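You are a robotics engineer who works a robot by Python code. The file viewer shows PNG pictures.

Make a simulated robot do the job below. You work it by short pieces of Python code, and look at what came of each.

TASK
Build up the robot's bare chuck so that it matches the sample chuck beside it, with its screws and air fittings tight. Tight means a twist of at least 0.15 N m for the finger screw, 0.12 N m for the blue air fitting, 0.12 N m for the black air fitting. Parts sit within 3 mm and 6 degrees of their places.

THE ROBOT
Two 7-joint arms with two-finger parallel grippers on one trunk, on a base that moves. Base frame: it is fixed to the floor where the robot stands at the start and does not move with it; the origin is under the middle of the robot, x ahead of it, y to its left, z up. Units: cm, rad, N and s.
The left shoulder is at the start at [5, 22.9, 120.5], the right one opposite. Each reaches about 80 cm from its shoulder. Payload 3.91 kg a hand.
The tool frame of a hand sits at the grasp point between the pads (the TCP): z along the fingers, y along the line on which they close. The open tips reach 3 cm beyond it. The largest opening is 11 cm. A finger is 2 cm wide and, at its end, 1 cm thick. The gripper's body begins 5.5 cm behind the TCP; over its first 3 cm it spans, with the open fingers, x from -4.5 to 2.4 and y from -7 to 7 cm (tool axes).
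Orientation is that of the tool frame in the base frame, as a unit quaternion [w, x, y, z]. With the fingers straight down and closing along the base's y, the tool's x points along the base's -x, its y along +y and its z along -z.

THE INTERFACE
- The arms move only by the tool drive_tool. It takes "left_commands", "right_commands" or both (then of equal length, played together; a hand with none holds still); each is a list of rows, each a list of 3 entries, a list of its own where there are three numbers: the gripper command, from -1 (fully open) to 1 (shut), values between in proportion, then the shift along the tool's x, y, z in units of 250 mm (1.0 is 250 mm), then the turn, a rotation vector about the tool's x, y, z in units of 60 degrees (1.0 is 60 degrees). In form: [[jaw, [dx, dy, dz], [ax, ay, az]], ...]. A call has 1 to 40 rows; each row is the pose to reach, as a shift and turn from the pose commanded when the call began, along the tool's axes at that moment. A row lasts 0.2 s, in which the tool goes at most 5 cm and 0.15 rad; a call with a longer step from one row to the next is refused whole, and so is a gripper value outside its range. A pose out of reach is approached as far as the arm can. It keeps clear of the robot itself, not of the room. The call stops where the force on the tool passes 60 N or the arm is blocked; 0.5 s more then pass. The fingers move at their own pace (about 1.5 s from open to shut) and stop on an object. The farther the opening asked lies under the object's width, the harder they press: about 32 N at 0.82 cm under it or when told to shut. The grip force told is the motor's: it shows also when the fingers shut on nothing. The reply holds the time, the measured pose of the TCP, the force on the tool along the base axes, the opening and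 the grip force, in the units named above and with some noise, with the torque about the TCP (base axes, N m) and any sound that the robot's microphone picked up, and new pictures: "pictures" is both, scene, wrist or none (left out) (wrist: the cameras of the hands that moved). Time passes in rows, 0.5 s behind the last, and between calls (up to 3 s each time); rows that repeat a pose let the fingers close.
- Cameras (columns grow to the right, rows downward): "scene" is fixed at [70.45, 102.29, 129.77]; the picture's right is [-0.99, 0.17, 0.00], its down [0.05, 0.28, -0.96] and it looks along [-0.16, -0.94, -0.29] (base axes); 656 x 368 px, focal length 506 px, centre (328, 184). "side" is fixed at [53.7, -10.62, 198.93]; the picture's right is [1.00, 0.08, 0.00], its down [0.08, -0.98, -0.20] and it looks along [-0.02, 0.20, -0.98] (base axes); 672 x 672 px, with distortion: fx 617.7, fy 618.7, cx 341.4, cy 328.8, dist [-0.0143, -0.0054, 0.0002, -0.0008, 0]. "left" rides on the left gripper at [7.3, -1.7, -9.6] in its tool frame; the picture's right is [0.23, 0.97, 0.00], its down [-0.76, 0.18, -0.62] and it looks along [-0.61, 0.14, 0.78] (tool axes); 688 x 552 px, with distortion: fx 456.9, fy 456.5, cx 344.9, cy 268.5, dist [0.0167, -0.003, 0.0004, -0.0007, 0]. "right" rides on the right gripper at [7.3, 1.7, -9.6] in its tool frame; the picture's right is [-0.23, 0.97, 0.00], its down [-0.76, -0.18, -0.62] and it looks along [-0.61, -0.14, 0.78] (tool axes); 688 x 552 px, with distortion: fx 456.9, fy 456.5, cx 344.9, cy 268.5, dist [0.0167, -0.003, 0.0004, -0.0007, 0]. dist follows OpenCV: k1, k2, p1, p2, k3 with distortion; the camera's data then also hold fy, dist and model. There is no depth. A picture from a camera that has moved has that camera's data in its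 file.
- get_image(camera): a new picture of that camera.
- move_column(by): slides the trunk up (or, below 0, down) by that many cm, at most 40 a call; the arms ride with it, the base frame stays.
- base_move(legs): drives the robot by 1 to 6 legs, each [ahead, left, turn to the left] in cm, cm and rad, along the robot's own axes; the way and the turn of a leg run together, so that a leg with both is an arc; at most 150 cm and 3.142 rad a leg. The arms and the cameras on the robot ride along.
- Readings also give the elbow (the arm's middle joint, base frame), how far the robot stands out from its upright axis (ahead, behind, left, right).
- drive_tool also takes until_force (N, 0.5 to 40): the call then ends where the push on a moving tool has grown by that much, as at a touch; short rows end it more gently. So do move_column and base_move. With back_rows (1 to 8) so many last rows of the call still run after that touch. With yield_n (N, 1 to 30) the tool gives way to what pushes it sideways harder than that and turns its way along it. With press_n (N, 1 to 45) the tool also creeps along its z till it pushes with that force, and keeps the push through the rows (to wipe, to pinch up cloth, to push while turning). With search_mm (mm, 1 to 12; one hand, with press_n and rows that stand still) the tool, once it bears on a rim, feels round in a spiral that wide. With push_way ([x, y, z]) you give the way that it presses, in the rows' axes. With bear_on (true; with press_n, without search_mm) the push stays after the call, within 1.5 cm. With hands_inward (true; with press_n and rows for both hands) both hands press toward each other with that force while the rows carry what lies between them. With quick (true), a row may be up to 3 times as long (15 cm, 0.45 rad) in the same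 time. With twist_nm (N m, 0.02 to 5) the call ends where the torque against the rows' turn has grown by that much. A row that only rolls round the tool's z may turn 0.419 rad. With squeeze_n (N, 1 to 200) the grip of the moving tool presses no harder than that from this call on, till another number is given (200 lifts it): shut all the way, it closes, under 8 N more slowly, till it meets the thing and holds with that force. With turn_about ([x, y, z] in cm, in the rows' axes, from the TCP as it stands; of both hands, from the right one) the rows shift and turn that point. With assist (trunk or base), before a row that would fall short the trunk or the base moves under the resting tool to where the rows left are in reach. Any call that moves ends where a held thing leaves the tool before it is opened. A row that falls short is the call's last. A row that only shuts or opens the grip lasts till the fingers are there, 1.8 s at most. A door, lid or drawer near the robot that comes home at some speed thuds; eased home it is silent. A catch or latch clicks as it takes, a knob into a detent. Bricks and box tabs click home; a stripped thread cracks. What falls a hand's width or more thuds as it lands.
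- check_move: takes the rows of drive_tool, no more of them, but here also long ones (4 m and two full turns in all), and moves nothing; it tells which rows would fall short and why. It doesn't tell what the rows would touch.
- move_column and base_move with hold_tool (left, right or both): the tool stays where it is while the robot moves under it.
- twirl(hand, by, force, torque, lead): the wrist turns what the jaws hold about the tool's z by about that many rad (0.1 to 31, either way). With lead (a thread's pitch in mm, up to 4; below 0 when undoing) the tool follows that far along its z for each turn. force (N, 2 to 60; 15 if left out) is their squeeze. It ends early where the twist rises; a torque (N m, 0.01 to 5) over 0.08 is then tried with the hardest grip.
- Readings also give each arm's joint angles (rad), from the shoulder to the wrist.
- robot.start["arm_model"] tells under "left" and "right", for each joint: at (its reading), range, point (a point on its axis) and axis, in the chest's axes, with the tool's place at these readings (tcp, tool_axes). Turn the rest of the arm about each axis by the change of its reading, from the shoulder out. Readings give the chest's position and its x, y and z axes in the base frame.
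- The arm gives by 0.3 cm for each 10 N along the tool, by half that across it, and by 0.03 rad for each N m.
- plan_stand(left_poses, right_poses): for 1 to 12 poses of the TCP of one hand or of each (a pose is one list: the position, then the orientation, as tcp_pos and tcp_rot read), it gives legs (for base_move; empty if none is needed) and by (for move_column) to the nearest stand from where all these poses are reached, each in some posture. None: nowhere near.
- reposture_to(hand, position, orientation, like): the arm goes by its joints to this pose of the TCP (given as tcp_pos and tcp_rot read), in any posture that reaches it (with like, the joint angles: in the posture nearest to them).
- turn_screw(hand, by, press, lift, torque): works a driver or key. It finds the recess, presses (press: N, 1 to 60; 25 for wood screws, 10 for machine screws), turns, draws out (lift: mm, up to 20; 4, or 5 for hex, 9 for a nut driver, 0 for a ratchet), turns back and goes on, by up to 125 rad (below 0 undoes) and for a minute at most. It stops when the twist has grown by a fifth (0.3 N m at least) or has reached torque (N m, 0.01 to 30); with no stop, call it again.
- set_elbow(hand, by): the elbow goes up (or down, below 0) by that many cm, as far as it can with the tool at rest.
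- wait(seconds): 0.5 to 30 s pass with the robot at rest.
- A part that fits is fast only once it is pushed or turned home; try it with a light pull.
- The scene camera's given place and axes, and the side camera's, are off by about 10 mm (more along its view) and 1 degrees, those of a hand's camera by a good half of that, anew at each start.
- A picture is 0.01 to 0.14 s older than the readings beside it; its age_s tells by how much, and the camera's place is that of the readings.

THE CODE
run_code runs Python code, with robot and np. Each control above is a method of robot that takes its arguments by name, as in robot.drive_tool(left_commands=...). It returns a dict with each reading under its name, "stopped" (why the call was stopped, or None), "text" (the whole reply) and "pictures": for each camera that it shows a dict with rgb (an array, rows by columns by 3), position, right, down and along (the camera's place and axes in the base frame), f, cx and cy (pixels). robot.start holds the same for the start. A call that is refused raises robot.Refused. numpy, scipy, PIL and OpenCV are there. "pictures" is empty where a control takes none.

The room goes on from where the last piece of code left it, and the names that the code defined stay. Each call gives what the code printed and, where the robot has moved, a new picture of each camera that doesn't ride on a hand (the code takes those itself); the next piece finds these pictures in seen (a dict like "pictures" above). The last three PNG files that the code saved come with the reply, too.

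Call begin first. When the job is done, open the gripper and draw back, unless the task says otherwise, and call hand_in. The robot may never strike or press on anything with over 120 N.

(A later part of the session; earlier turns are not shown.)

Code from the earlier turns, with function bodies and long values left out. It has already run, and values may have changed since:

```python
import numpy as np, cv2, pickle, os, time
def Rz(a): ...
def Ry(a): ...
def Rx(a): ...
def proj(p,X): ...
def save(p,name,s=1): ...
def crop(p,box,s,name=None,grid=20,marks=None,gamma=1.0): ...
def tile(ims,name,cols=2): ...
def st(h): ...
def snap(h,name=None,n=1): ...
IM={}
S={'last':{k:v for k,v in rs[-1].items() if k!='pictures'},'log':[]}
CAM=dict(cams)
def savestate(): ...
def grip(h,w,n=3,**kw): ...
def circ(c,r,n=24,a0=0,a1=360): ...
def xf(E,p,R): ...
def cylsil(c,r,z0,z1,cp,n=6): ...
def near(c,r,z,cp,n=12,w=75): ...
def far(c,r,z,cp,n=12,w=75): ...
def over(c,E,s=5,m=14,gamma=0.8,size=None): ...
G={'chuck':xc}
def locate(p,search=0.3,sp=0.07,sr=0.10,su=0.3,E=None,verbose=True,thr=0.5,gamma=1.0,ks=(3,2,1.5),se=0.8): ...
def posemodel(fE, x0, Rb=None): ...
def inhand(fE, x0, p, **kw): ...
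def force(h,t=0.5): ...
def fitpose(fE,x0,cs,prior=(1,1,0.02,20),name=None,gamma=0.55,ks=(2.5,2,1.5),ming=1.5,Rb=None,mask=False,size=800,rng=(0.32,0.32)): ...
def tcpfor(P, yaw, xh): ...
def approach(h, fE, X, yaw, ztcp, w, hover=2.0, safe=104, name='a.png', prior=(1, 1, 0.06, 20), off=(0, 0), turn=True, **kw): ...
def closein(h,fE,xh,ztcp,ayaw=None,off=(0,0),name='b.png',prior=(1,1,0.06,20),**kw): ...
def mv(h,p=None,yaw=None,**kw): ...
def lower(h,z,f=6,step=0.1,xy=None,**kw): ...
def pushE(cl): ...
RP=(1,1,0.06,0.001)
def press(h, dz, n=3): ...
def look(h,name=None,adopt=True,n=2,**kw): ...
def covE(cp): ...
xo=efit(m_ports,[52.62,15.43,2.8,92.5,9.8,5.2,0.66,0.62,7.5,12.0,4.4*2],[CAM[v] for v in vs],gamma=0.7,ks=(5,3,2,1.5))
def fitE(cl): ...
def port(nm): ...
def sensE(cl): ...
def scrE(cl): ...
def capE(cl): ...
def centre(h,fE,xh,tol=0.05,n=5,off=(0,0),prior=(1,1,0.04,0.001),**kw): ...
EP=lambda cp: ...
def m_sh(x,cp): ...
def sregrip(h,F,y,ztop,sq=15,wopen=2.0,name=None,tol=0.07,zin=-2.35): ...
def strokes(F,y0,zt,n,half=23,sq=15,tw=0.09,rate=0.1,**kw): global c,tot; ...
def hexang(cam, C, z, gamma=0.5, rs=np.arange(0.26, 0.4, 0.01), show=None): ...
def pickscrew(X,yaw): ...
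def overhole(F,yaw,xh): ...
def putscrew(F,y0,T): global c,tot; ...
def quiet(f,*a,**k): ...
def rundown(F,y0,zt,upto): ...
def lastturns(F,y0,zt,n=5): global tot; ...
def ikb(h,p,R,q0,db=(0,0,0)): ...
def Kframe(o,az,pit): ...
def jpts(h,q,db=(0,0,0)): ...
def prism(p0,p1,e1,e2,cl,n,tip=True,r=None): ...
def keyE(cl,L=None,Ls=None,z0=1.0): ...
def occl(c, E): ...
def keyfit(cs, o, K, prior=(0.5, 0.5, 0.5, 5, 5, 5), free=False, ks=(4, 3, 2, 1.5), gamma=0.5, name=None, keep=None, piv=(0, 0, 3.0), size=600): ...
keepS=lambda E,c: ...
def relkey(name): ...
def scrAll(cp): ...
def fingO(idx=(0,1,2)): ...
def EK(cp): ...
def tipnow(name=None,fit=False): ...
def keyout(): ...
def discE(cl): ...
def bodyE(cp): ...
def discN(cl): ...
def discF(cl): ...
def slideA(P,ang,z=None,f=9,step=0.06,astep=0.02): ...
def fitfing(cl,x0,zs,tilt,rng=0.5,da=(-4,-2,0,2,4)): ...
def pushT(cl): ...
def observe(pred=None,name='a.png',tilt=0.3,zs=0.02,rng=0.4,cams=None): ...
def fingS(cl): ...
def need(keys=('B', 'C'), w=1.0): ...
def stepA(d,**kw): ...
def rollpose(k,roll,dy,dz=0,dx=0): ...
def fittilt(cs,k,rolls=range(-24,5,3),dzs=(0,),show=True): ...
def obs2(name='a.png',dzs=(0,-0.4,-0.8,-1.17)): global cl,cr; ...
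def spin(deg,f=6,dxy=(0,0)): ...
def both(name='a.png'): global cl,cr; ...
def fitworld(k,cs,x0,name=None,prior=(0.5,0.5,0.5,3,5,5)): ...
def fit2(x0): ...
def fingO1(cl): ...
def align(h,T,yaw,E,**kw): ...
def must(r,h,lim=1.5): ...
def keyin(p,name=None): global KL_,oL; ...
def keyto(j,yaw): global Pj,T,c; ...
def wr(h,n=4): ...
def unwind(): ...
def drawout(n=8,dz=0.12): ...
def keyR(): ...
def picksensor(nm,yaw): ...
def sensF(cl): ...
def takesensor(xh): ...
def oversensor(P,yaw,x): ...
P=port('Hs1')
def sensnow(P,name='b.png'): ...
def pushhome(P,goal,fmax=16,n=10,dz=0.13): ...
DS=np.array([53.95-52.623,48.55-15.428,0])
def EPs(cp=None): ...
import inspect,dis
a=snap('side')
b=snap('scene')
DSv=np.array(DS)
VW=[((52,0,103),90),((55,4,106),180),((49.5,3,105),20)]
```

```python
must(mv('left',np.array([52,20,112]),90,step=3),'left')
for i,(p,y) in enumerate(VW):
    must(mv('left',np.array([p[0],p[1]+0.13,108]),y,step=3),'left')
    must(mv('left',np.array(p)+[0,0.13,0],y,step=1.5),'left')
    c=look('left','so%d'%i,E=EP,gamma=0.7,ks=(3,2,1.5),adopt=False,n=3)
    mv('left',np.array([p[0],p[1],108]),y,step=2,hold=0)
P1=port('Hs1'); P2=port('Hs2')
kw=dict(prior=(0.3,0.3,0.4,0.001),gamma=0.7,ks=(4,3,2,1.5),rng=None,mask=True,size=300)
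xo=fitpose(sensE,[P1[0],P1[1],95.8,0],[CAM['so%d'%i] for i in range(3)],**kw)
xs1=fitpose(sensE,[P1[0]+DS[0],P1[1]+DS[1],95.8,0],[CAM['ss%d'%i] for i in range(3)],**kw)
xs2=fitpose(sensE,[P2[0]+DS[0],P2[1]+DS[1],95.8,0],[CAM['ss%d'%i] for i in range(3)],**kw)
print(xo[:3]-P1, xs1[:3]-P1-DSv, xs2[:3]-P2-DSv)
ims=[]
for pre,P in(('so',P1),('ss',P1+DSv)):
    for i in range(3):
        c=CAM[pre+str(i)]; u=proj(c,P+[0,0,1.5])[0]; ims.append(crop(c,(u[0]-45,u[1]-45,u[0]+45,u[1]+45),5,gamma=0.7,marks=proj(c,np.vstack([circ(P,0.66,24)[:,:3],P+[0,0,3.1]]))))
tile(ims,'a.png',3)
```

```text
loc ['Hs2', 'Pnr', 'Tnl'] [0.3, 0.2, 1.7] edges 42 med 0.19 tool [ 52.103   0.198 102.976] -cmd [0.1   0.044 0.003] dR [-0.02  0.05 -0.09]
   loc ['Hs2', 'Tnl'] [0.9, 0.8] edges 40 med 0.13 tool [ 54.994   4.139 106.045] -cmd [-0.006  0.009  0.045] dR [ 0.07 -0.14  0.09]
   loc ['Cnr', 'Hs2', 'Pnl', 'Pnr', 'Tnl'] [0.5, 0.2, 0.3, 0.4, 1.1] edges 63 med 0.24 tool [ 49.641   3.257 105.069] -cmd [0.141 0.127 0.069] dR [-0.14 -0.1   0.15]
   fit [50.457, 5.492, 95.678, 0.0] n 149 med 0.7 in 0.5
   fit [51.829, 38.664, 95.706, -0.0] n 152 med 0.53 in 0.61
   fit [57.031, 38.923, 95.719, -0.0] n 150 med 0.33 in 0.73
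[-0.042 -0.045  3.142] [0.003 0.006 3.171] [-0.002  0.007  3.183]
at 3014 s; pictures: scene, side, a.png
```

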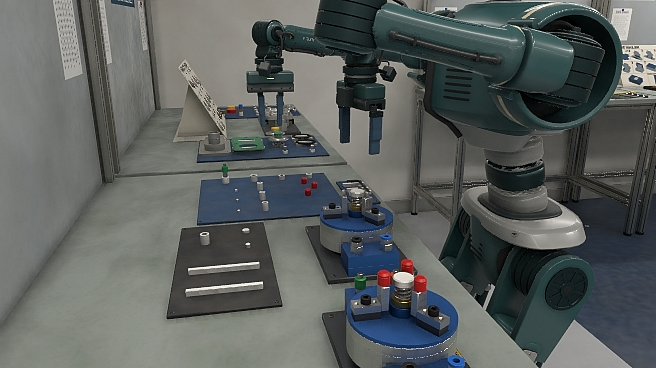

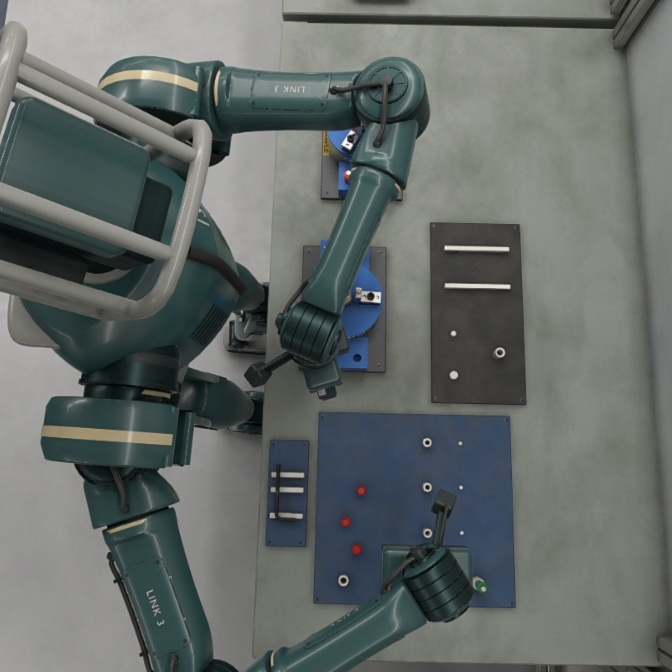

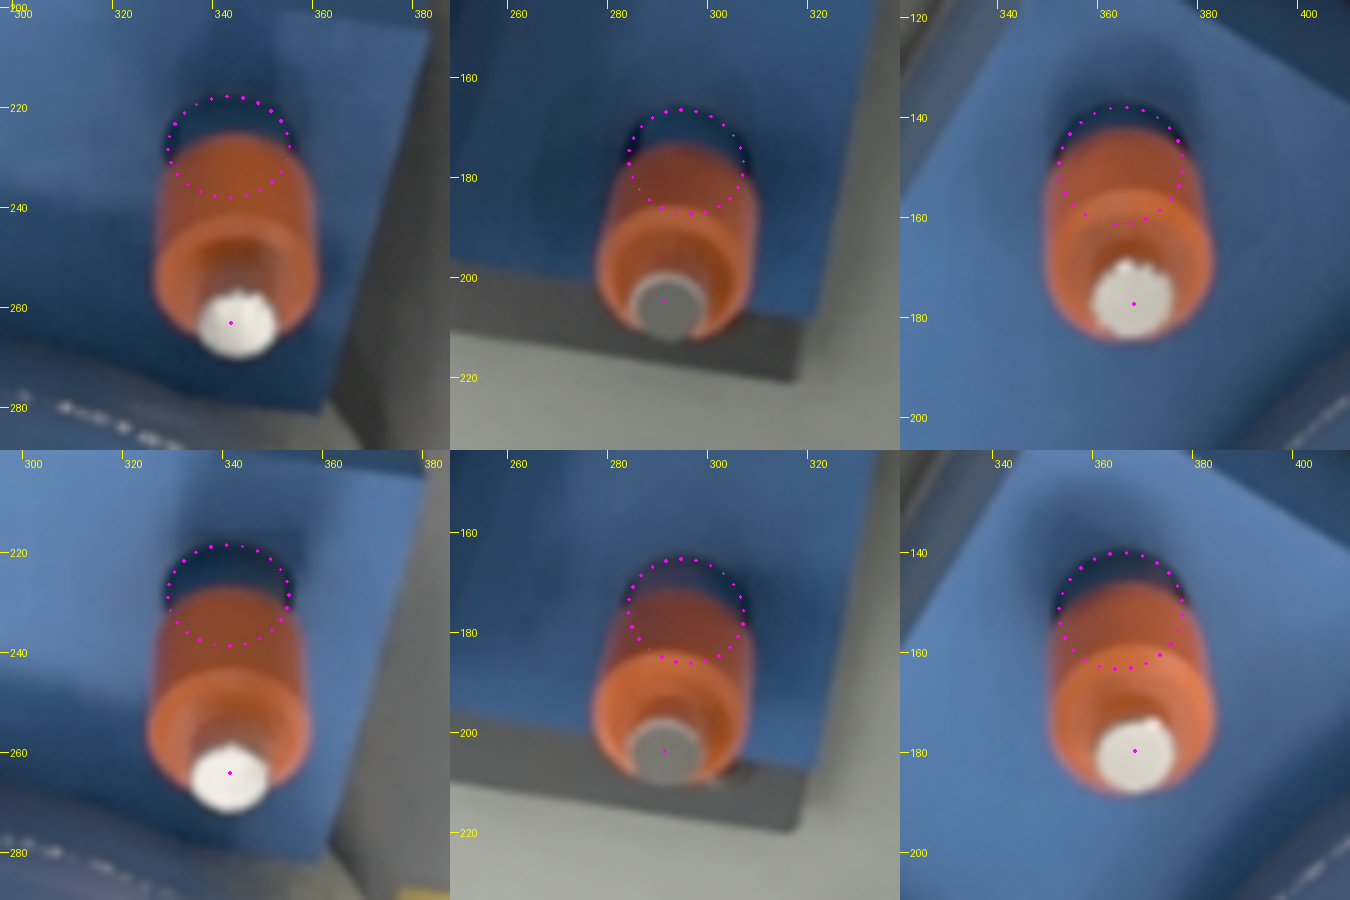

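```python
must(mv('left',[52,22,112],40,step=3),'left'); must(mv('left',[57,54,116],40,w=4,step=3),'left')
xh=picksensor('green',-87.2); print(xh)
```

```text
fit [-0.118, -0.096, -3.342, 87.2] n 49 med 0.16 in 0.82
   fit [0.125, 0.072, -0.93, 87.2] n 49 med 0.16 in 0.76
right cmd [ 78.3  -30.31  94.75] meas [ 78.22 -30.21  94.77] dR [-0.08 -0.08 -0.03] F [0.0, 0.33, -0.19] T [-0.02, 0.01, -0.02] w 2.97 g 0.0 q [1.33, 0.86, -1.45, 1.06, -1.68, 1.44, -1.42] cz 123.0
   fit [-0.01, 0.009, -0.92, 87.2] n 49 med 0.21 in 0.73
[-0.01   0.009 -0.92  87.2  ]
at 3031 s; pictures: scene, side, a.png, b.png
```

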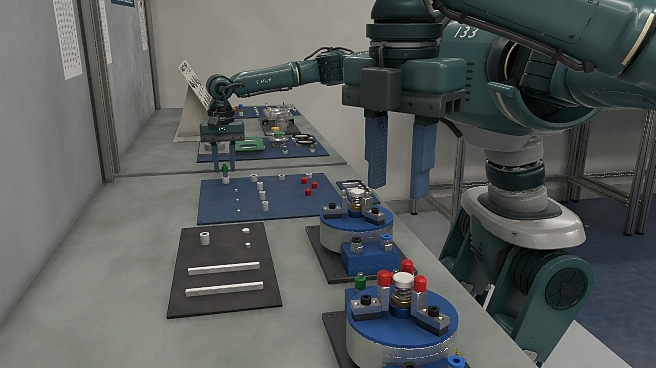

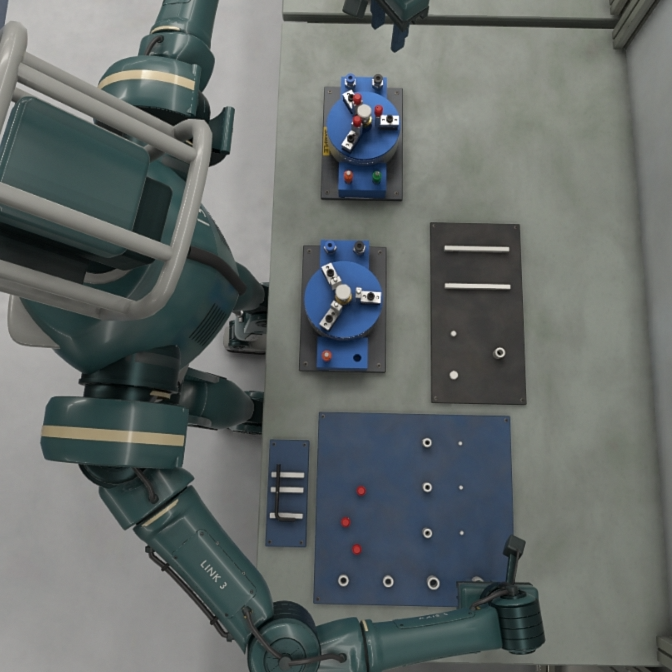

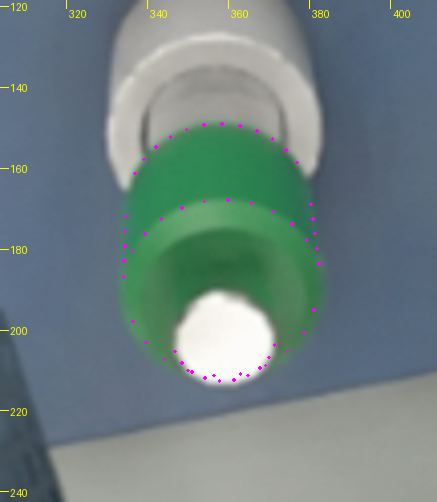

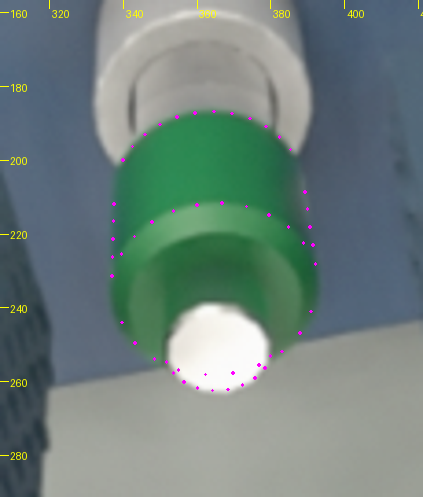

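```python
xs_=takesensor(xh); print(xs_)
P=port('Hs2'); T,xs_=oversensor(P,-87.2,xs_); st('right'); print(T,xs_)
```

```text
right cmd [ 78.37 -30.41  94.75] meas [ 78.3  -30.26  94.82] dR [-0.08 -0.08 -0.03] F [0.17, -0.13, -0.49] T [0.0, 0.02, 0.01] w 1.45 g 22.0 q [1.33, 0.86, -1.45, 1.05, -1.68, 1.44, -1.43] cz 123.0
   fit [-0.025, 0.037, -0.895, 0.0, -0.534, -0.542] n 68 med 0.38 in 0.84
[-0.025  0.037 -0.895  0.    -0.534 -0.542]
   fit [-0.043, 0.037, -0.872, 0.0, -0.505, -0.586] n 68 med 0.34 in 0.85
tip in hand [ 0.011 -0.009 -6.102]
   loc ['Cnr', 'Hs2', 'Knl', 'Pfr', 'Pnr'] [1.4, 0.6, 0.3, 0.1, 0.2] edges 44 med 0.20 tool [ 55.707   5.867 105.12 ] -cmd [0.032 0.068 0.102] dR [-0.05 -0.1   0.1 ]
   align [0.073 0.003 0.076] [-0.03 -0.2   0.09] 5
   align [-0.046  0.085 -0.033] [-0.02 -0.12  0.06] 3
   align [ 0.054  0.064 -0.002] [0.03 0.28 0.13] 3
   align [ 0.032 -0.034  0.012] [0.05 0.28 0.14] 3
   align [-0.087 -0.023  0.014] [ 0.   -0.1  -0.28] 3
right cmd [55.75  5.81 98.98] meas [55.77  5.8  98.99] dR [ 0.   -0.12 -0.2 ] F [-0.09, 0.13, -0.06] T [0.01, -0.01, 0.0] w 1.45 g 22.0 q [1.4, 0.48, -1.56, 2.11, -1.74, 1.59, 0.02] cz 122.87
[55.715  5.805 98.988] [-0.043  0.037 -0.872  0.    -0.505 -0.586]
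at 3055 s; pictures: scene, side, a.png, b.png
```

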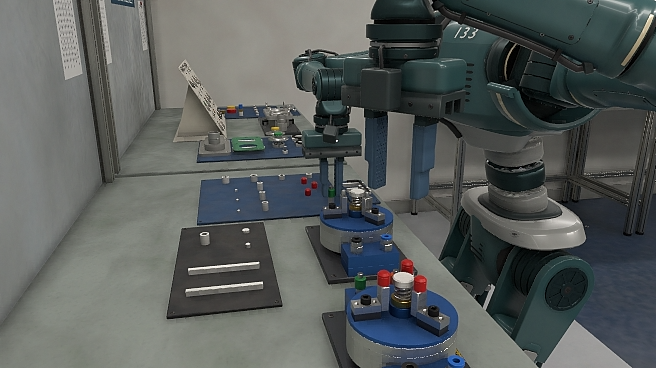

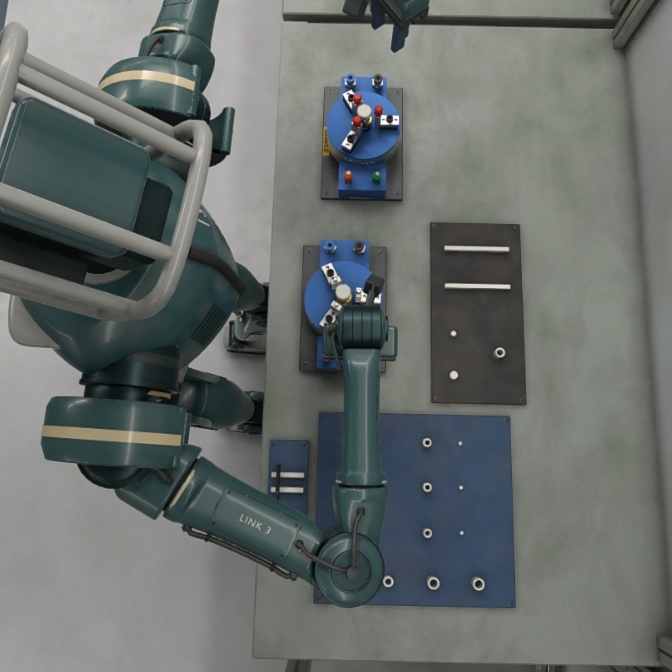

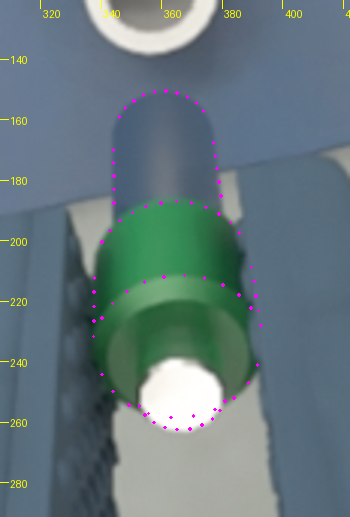

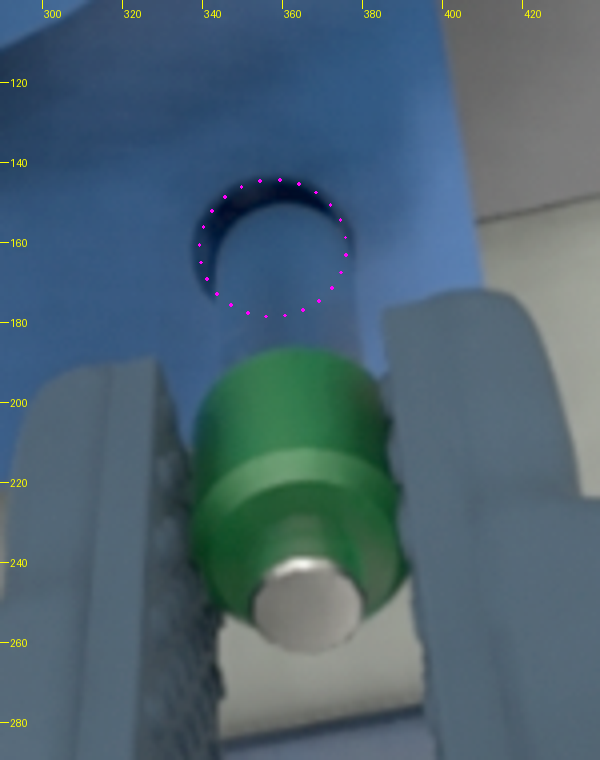

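```python
r=lower('right',95.7-xs_[2]-0.3,f=4,step=0.08,xy=T[:2]); print('expected',95.7-xs_[2])
top,c=sensnow(P)
```

```text
STOP: stopped in row 31 (right hand): the force on the tool changed by as much as was asked; the commanded pose now lies on the row's line, as far along as the tool got
   lower: meas [55.74  5.85 96.8 ] F [-0.6, -0.5, 0.1] [-0.17 -0.14 -0.02] T [0.02, -0.02, 0.02] w 1.45
expected 96.57226749377209
   fit [-0.037, 0.014, -0.87, 0.0] n 51 med 0.35 in 0.71
top [55.734  5.854 95.884] vs port [0.027 0.06 ]
at 3063 s; pictures: scene, side, b.png
```

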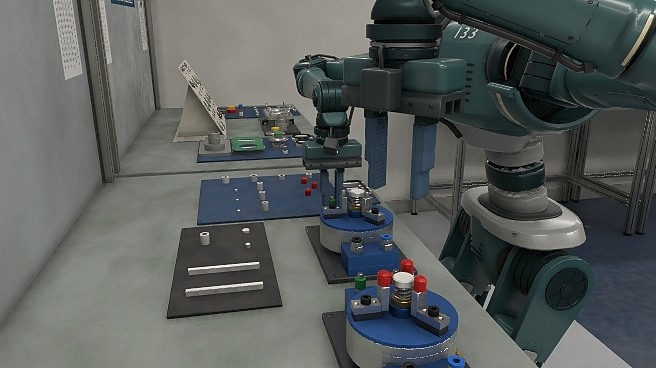

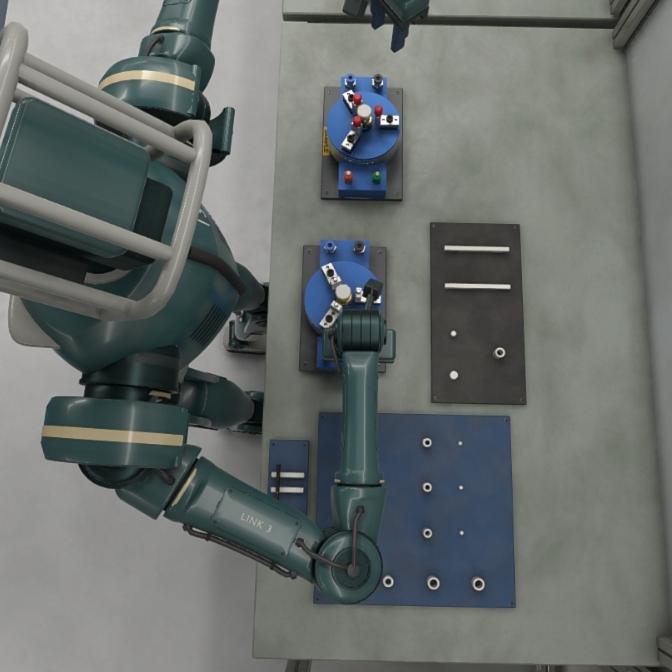

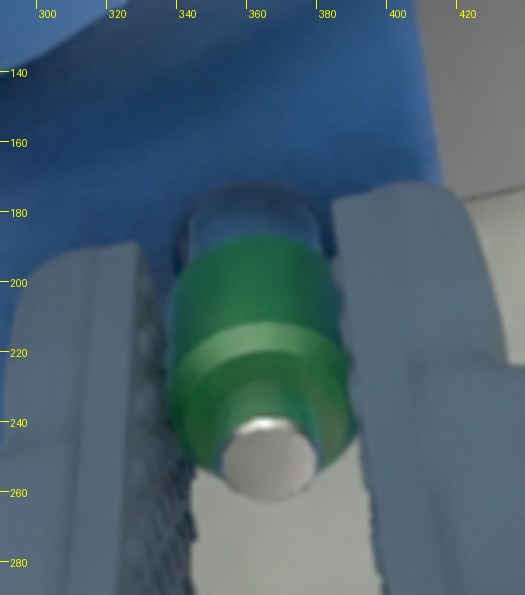

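```python
top,c=pushhome(P,95.7,fmax=11,n=7); st('right')
```

```text
press: cmd z 96.65 meas [55.75  5.77 96.82] F [-0.18, -0.71, 2.47] w 1.45 
      top 95.870
   press: cmd z 96.52 meas [55.75  5.78 96.81] F [-0.6, -0.52, 6.67] w 1.45 
      top 95.856
   press: cmd z 96.39 meas [55.74  5.78 96.81] F [-0.72, -1.37, 9.35] w 1.45 
      top 95.880
   press: cmd z 96.26 meas [55.74  5.79 96.81] F [-0.78, -1.17, 12.06] w 1.45 
      top 95.876
right cmd [55.72  5.8  96.26] meas [55.74  5.79 96.81] dR [-0.08 -0.2  -0.2 ] F [-0.78, -1.17, 12.06] T [-0.08, 0.07, 0.0] w 1.45 g 22.2 q [1.35, 0.47, -1.6, 2.09, -1.8, 1.56, 0.01] cz 122.82
at 3067 s; pictures: scene, side, b.png
```

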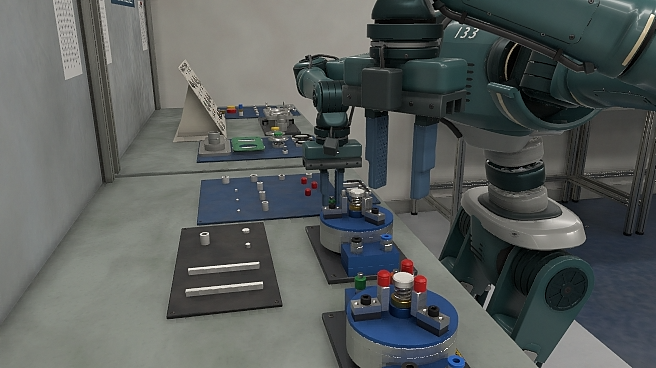

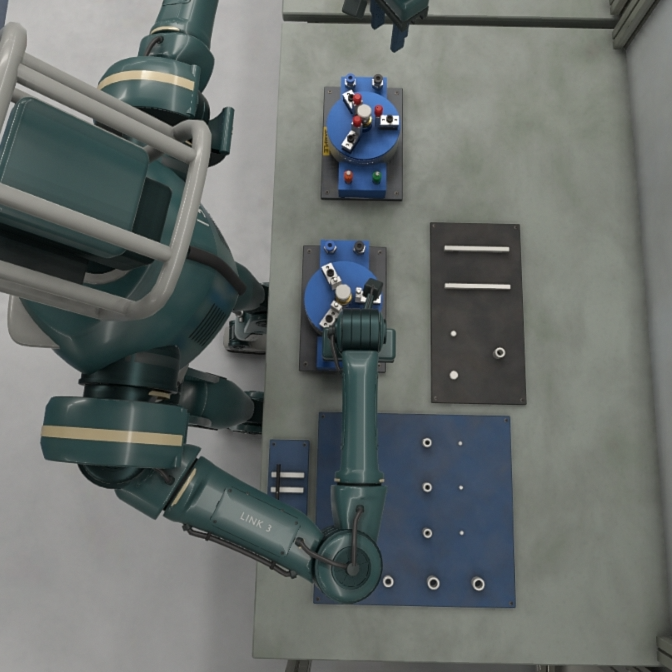

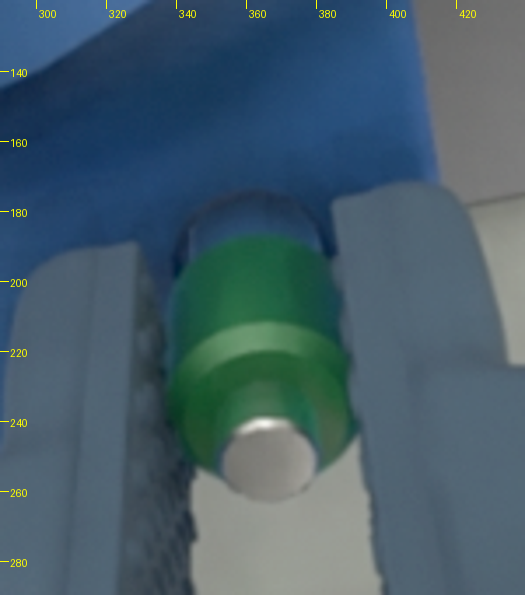

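```python
press('right',-0.48); grip('right',2.6,3,squeeze_n=25); print(force('right'))
p=S['right']['p'].copy(); must(mv('right',p+[0,0,3],step=0.4,chk=False,until_force=3),'right'); must(mv('right',[p[0],p[1],107],w=8,step=1.5),'right')
S['gone']=set(S['gone'])|{'Hs2'}; savestate()
# survey of the pegs with the right camera
cs=[]
for i,y in enumerate((-177.6,-57.2,63.4)):
    F=G['fingA'][i]; pg=F[:3]+Rz(F[3])@np.array([-2.13,0,3.28])
    must(mv('right',[pg[0],pg[1],107],y,w=7,step=3),'right')
    must(mv('right',[pg[0],pg[1],104.6],y,step=1),'right')
    c=look('right','pg%d'%i,E=EK,gamma=0.7,ks=(2,1.5),adopt=False,n=3); cs.append(c)
    mv('right',[pg[0],pg[1],107],y,step=2,hold=0)
tile([crop(c,(200,60,520,380),2,gamma=0.7) for c in cs],'a.png',2)
```

```text
press: cmd z 96.74 meas [55.74  5.72 96.81] F [0.38, 0.82, 2.03] w 1.45 
[-0.16 -0.13 -0.08]
   loc ['Pfl', 'Snr'] [0.5, 1.0] edges 183 med 0.44 tool [ 55.233  15.512 104.56 ] -cmd [ 0.019 -0.019 -0.04 ] dR [-0.01  0.16  0.07]
   loc ['Cnr', 'Pfr'] [0.3, 0.6] edges 179 med 0.56 tool [ 51.288  17.69  104.617] -cmd [0.062 0.084 0.017] dR [0.08 0.11 0.03]
   loc ['Cnl', 'Pfl', 'Pfr', 'Sfr'] [0.2, 1.0, 0.7, 0.3] edges 184 med 0.60 tool [ 51.503  13.268 104.629] -cmd [0.031 0.049 0.029] dR [0.15 0.22 0.  ]
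at 3100 s; pictures: scene, side, a.png
```

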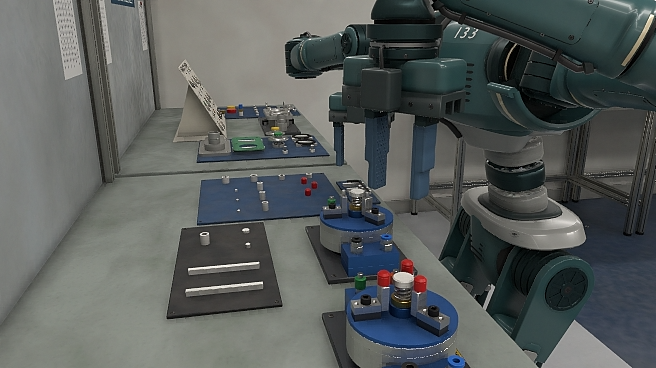

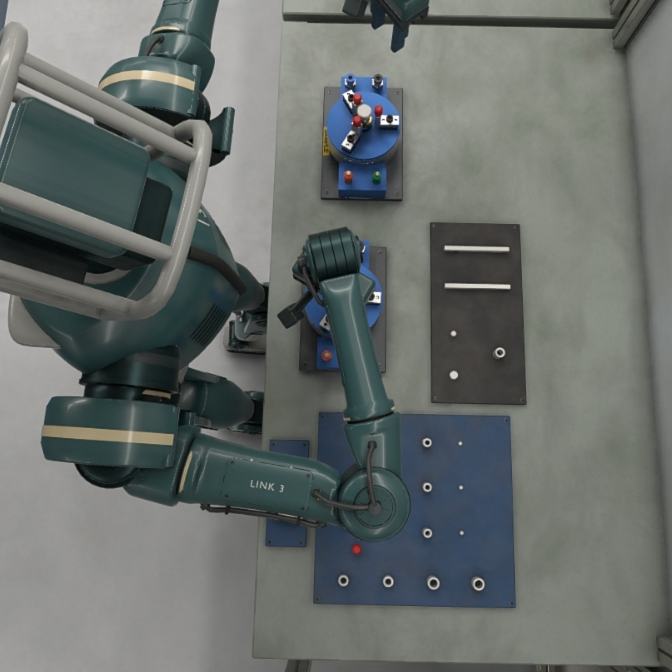

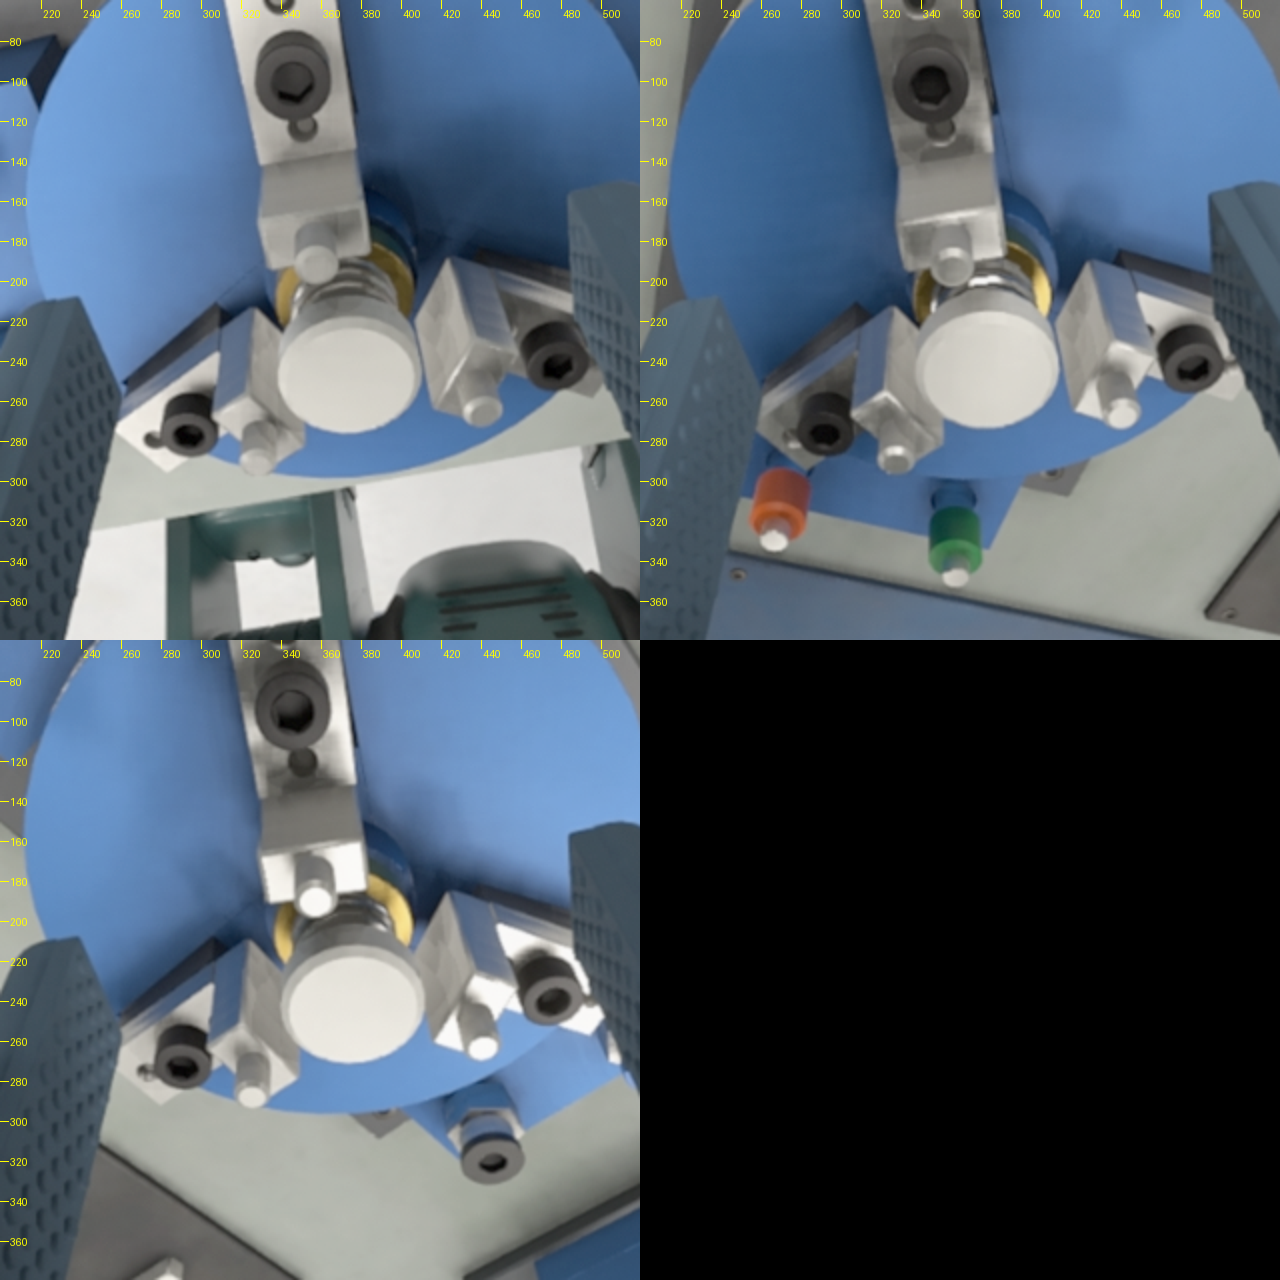

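```python
def pegE(cl): return np.vstack([far((0,0),0.35,-0.06,cl,10,80),near((0,0),0.29,0,cl,8,70),cylsil((0,0),0.36,-0.8,-0.1,cl,5)])
G['peg']={}; ims=[]
for i in range(3):
    F=G['fingA'][i]; pg=F[:3]+Rz(F[3])@np.array([-2.13,0,3.28])
    x=fitpose(pegE,[*pg,0],cs,prior=(0.3,0.3,0.3,0.001),gamma=0.8,ks=(3,2,1.5),rng=(0.16,0.16),mask=True)
    xf_=fitpose(fingS,F,cs,prior=(0.3,0.3,0.1,3),gamma=0.8,ks=(3,2,1.5),rng=None,mask=True)
    pg2=xf_[:3]+Rz(xf_[3])@np.array([-2.13,0,3.28])
    print(i,pg,x[:3],pg2,'r',np.hypot(*(x[:2]-G['chuck'][:2]))); G['peg'][i]=x[:3]
    m=posemodel(pegE,x)
    ims+=[over(c,m(x,c['position']),size=330,m=16,gamma=0.8) for c in cs]
tile(ims,'a.png',3)
xp=fitpose(pushE,[52.63,15.43,99.9,0],cs,prior=(0.3,0.3,0.3,0.001),gamma=0.8,ks=(3,2,1.5),rng=None,mask=True)
```

```text
fit [55.142, 15.663, 100.283, -0.0] n 81 med 0.53 in 0.62
   fit [57.313, 15.655, 97.021, -0.235] n 231 med 0.43 in 0.65
0 [ 55.214  15.531 100.343] [ 55.142  15.663 100.283] [ 55.183  15.664 100.301] r 2.5299789928511247
   fit [51.142, 17.477, 100.334, -0.0] n 82 med 0.59 in 0.55
   fit [50.095, 19.367, 97.051, 119.646] n 233 med 0.43 in 0.66
1 [ 51.225  17.606 100.358] [ 51.142  17.477 100.334] [ 51.149  17.516 100.331] r 2.5283302908085354
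   fit [51.606, 13.181, 100.313, 0.0] n 81 med 0.38 in 0.65
   fit [50.49, 11.324, 97.054, 240.373] n 224 med 0.47 in 0.67
2 [ 51.472  13.219 100.318] [ 51.606  13.181 100.313] [ 51.543  13.176 100.334] r 2.466888692326203
   fit [52.574, 15.487, 99.903, 0.0] n 131 med 0.22 in 0.92
at 3100 s; pictures: a.png
```

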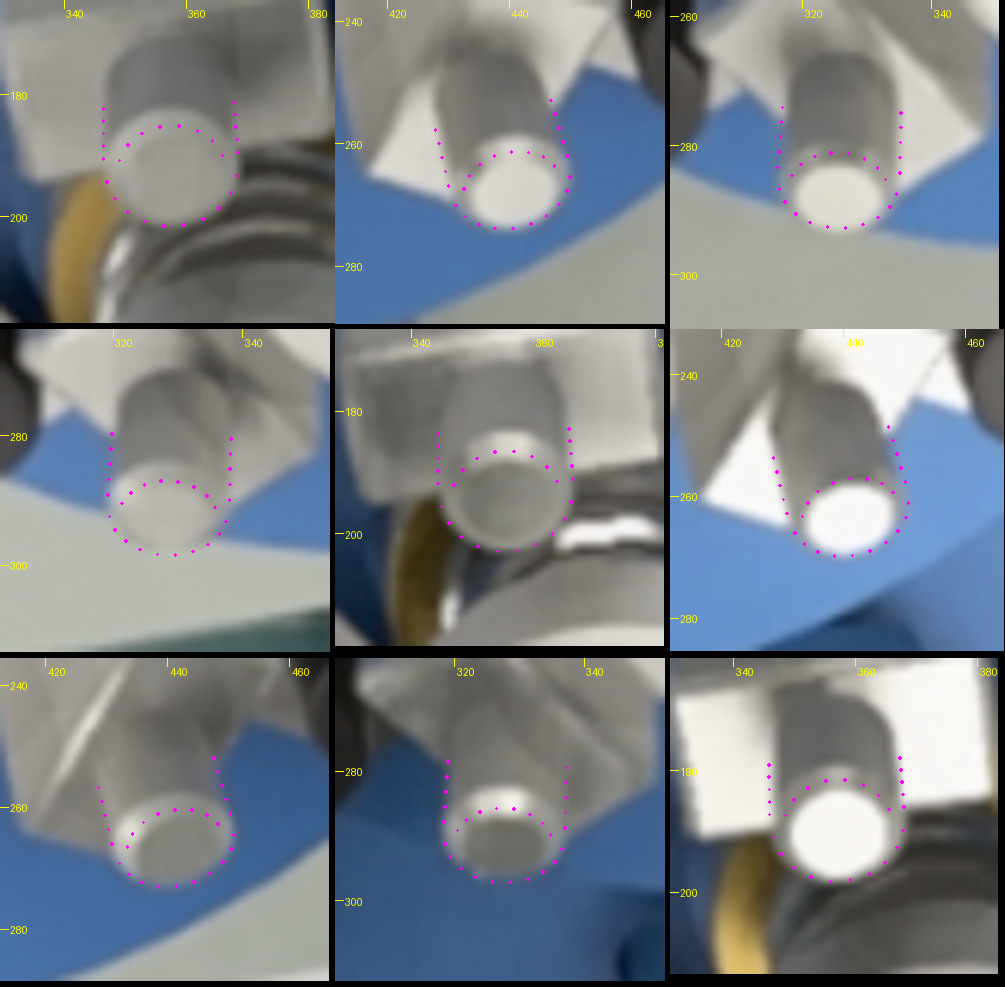

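```python
for it in range(2):
    for i in range(3):
        F=G['fingA'][i]
        x=fitpose(fingS,F,cs,prior=(0.3,0.3,0.1,3),gamma=0.8,ks=(2,1.5),rng=None,mask=True); G['fingA'][i]=x
        s=fitpose(scrE,[x[0],x[1],97.8,0],cs,prior=(0.2,0.2,0.1,0.001),gamma=0.6,ks=(2,1.5),rng=None,mask=True); G['scr%d'%i]=s
    cs=[locate(IM['pg%d'%i],E=EK,gamma=0.7,ks=(2,1.5)) for i in range(3)]
for i in range(3):
    x=fitpose(pegE,[*G['peg'][i],0],cs,prior=(0.3,0.3,0.3,0.001),gamma=0.8,ks=(2,1.5),rng=None,mask=True); G['peg'][i]=x[:3]
    F=G['fingA'][i]; print(x[:3],F[:3]+Rz(F[3])@np.array([-2.13,0,3.28]))
G['caps']=[(57.914,-16.749,90.19),(55.614,-22.094,90.19),(57.8,-26.384,90.19)]
def pickcap(k,yaw):
    X=np.r_[G['caps'][k],0]; zg=X[2]+1.9
    must(mv('right',[X[0],X[1],107],yaw,w=3.0,step=3),'right')
    xh=approach('right',capE,X,yaw,zg,3.0,prior=RP,gamma=0.7,safe=102,hover=1.8,size=500)
    xh=closein('right',capE,xh,zg,prior=RP,gamma=0.7,size=500)
    xh=centre('right',capE,xh,gamma=0.7,name='b.png',size=500,n=3)
    return xh
savestate()
xh=pickcap(0,-87); print(xh)
```

```text
   fit [57.31, 15.651, 97.038, 0.156] n 222 med 0.43 in 0.66
   fit [57.266, 15.651, 97.786, 0.0] n 103 med 0.17 in 0.87
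   fit [50.097, 19.37, 97.055, 120.012] n 220 med 0.45 in 0.71
   fit [50.113, 19.327, 97.791, 0.0] n 102 med 0.23 in 0.86
   fit [50.491, 11.326, 97.051, 240.389] n 225 med 0.47 in 0.66
   fit [50.486, 11.296, 97.76, -0.0] n 98 med 0.25 in 0.89
   loc ['Pfl', 'Snr'] [0.1, 0.2] edges 189 med 0.24 tool [ 55.213  15.523 104.537] -cmd [-0.001 -0.007 -0.063] dR [-0.07  0.1   0.14]
   loc ['Cnr', 'Pfr'] [0.1, 0.6] edges 185 med 0.23 tool [ 51.295  17.681 104.611] -cmd [0.07  0.075 0.011] dR [0.09 0.14 0.02]
   loc ['Cnl', 'Pfl', 'Pfr', 'Sfr'] [0.2, 0.9, 0.4, 0.2] edges 191 med 0.29 tool [ 51.505  13.27  104.6  ] -cmd [0.032 0.052 0.   ] dR [0.17 0.21 0.02]
   fit [57.306, 15.656, 97.016, -0.148] n 234 med 0.41 in 0.63
   fit [57.26, 15.649, 97.782, 0.0] n 104 med 0.16 in 0.87
   fit [50.099, 19.359, 97.044, 119.694] n 235 med 0.44 in 0.65
   fit [50.113, 19.319, 97.784, 0.0] n 101 med 0.27 in 0.84
   fit [50.492, 11.322, 97.045, 240.121] n 227 med 0.45 in 0.63
   fit [50.487, 11.295, 97.756, -0.0] n 98 med 0.18 in 0.91
   loc ['Pfl', 'Snr'] [0.2, 0.3] edges 187 med 0.19 tool [ 55.209  15.525 104.531] -cmd [-0.005 -0.006 -0.069] dR [-0.07  0.09  0.14]
   loc ['Cnr', 'Pfr'] [0.1, 0.5] edges 185 med 0.21 tool [ 51.297  17.675 104.601] -cmd [0.072 0.069 0.001] dR [0.09 0.14 0.03]
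   loc ['Cnl', 'Pfl', 'Pfr', 'Sfr'] [0.2, 0.9, 0.3, 0.2] edges 188 med 0.24 tool [ 51.501  13.267 104.59 ] -cmd [ 0.029  0.048 -0.01 ] dR [0.19 0.2  0.02]
   fit [55.136, 15.668, 100.273, -0.0] n 77 med 0.5 in 0.65
[ 55.136  15.668 100.273] [ 55.176  15.662 100.296]
   fit [51.147, 17.476, 100.34, 0.0] n 79 med 0.52 in 0.63
[ 51.147  17.476 100.34 ] [ 51.154  17.509 100.324]
   fit [51.608, 13.187, 100.309, -0.0] n 84 med 0.44 in 0.6
[ 51.608  13.187 100.309] [ 51.553  13.168 100.325]
   fit [-0.047, 0.003, -3.677, 87.0] n 45 med 0.29 in 0.96
   fit [-0.039, -0.011, -1.879, 87.0] n 41 med 0.25 in 0.95
right cmd [ 57.94 -16.71  92.09] meas [ 57.94 -16.64  92.  ] dR [ 0.4   0.09 -0.13] F [0.26, 0.19, -0.24] T [0.01, -0.02, -0.02] w 3.0 g 0.0 q [1.16, 1.19, -1.53, 2.13, -1.88, 1.36, -0.65] cz 123.23
[-0.039 -0.011 -1.879 87.   ]
at 3112 s; pictures: scene, side, a.png, b.png
```

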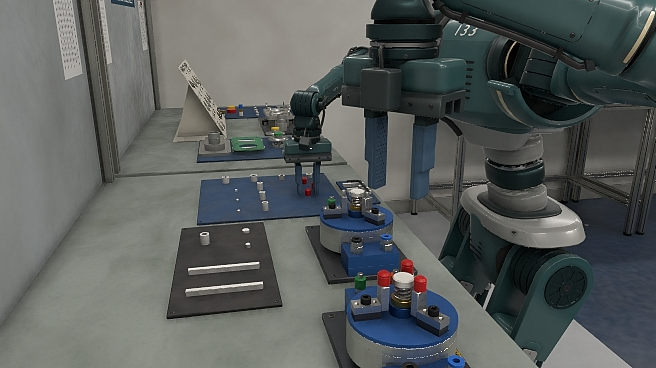

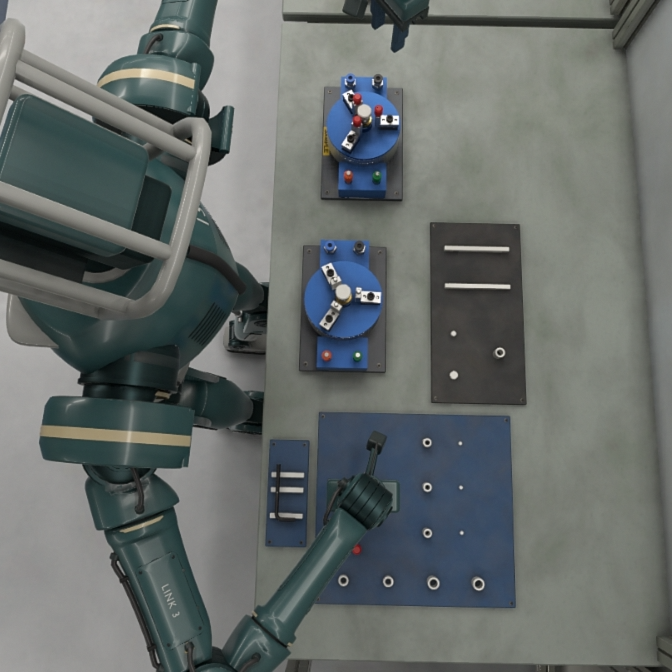

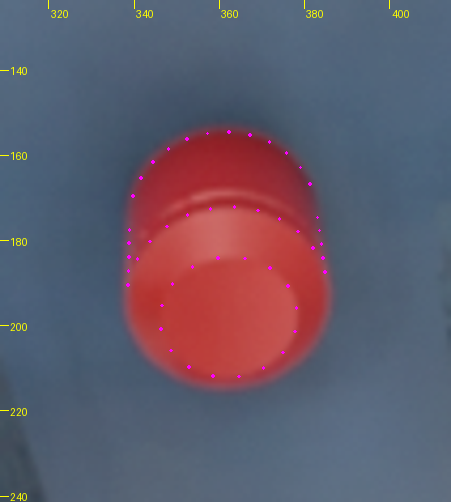

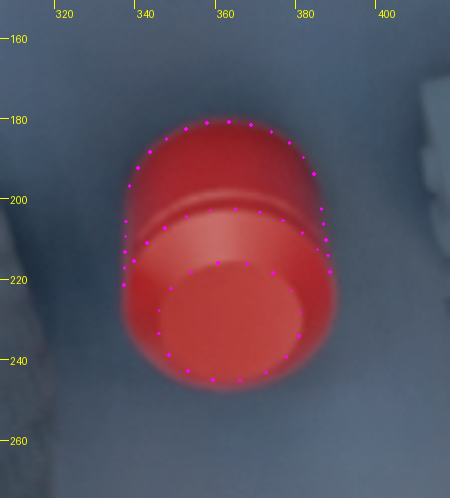

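```python
def takecap(xh,sq=20):
    grip('right',0,3,squeeze_n=sq); force('right'); st('right'); assert 1.2<S['last']['right_grip_width']<1.55
    p=S['right']['p'].copy(); must(mv('right',p+[0,0,2.0],step=0.25,until_force=5,chk=False),'right',1.6)
    mv('right',[p[0],p[1],100],step=1.5,chk=False); force('right')
    q=snap('right','h',3); x=inhand(capE,[0,0,xh[2],0,0,0],q,prior=(1,1,0.04,0.001,2,2),rng=(0.12,0.12),gamma=0.7,name='a.png',size=520); return x
xc=takecap(xh)
```

```text
right cmd [ 57.94 -16.71  92.09] meas [ 57.94 -16.65  91.99] dR [ 0.4   0.09 -0.13] F [0.2, 0.13, -0.15] T [0.0, 0.02, -0.02] w 1.39 g 18.4 q [1.16, 1.19, -1.53, 2.13, -1.89, 1.36, -0.65] cz 123.23
   fit [-0.03, 0.011, -1.883, 0.0, 0.099, -0.092] n 44 med 0.16 in 0.89
at 3120 s; pictures: scene, side, a.png
```

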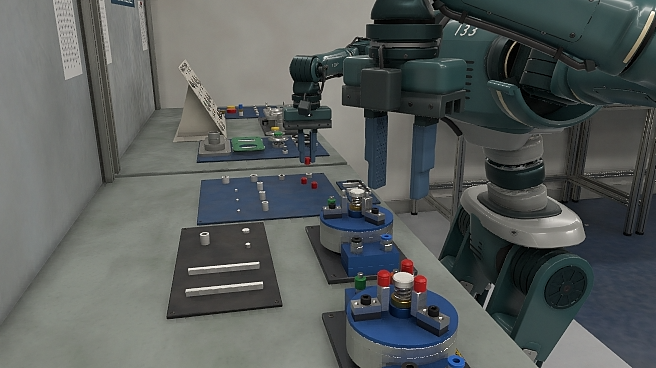

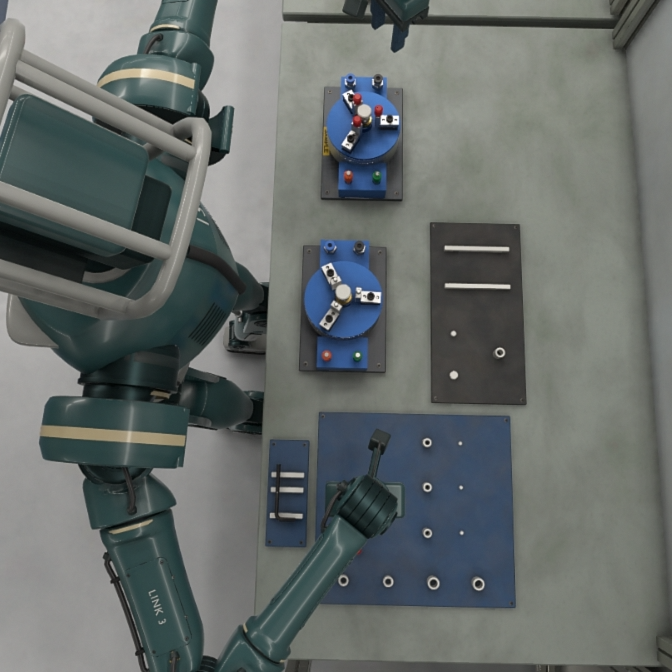

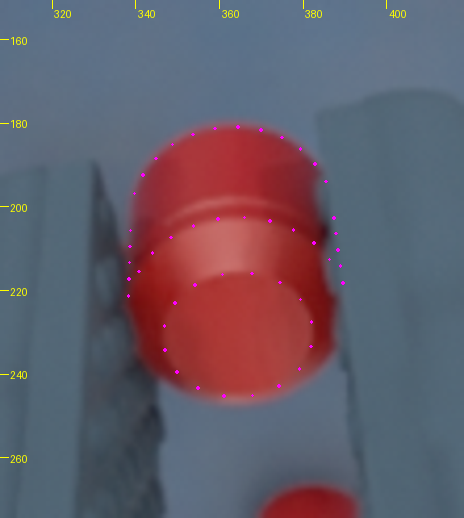

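```python
def pegpos(i):
    F=G['fingA'][i]; return 0.5*(G['peg'][i]+F[:3]+Rz(F[3])@np.array([-2.13,0,3.28]))
def EKc(i):
    # finger i, the cover's rim and the screw heads
    return lambda cp: np.vstack([fingO(),covE(cp)]+[xf(circ((0,0,0),0.635,28),G['scr%d'%j][:3],np.eye(3)) for j in range(3)])
def overpeg(i,yaw,x):
    P=pegpos(i)
    mv('right',[*S['right']['p'][:2],108],step=2,hold=0,chk=False)
    must(mv('right',[P[0],P[1],108],yaw,step=2,astep=0.1),'right')
    q=snap('right','h',3); x=inhand(capE,x,q,prior=(1,1,0.04,0.001,1,1),rng=(0.12,0.12),gamma=0.7)
    tipH=x[:3]+Rx(x[4])@Ry(x[5])@np.array([0,0,-1.57]); print('mouth in hand',tipH)
    c=look('right','srv',E=EK,gamma=0.7,ks=(2,1.5))
    T=tcpfor(P+[0,0,1.8],yaw,tipH); must(mv('right',T,yaw,step=1),'right'); c,e=align('right',T,yaw,EK,tol=0.1,pt=3.5)
    crop(c,(290,60,440,270),3.5,'a.png',gamma=0.7,marks=proj(c,circ(P,0.3,16)[:,:3]))
    T=tcpfor(P+[0,0,0.33],yaw,tipH); must(mv('right',T,yaw,step=0.3,until_force=3),'right'); c,e=align('right',T,yaw,EK,tol=0.04,pt=3.5,n=5)
    crop(c,(290,60,440,270),3.5,'b.png',gamma=0.7,marks=proj(c,circ(P,0.3,16)[:,:3])); return T,x,P
T,xc,P=overpeg(1,-60,xc); st('right'); print(T,P)
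```

```text
fit [-0.025, 0.007, -1.888, 0.0, 0.145, 0.012] n 44 med 0.13 in 0.89
mouth in hand [-0.025  0.011 -3.458]
   loc ['Knl', 'Pnr'] [0.2, 0.1] edges 139 med 0.19 tool [ 51.281  17.565 107.98 ] -cmd [ 0.098  0.062 -0.041] dR [ 0.14 -0.15 -0.07]
   align [-0.009 -0.004 -0.067] [ 0.22 -0.19 -0.11] 2
   align [ 0.035  0.132 -0.058] [-0.2  -0.07 -0.12] 2
   align [ 0.03  -0.043 -0.042] [-0.21 -0.06 -0.09] 2
   align [-0.005 -0.007 -0.034] [0.02 0.07 0.13] 2
right cmd [ 51.16  17.47 104.14] meas [ 51.1   17.38 104.07] dR [-0.05  0.13  0.02] F [-0.02, 0.19, -0.28] T [-0.01, -0.01, 0.01] w 1.39 g 17.6 q [1.49, 0.06, -1.51, 1.94, -1.63, 1.65, -0.21] cz 123.35
[ 51.154  17.465 104.12 ] [ 51.151  17.492 100.332]
at 3135 s; pictures: scene, side, a.png, b.png
```

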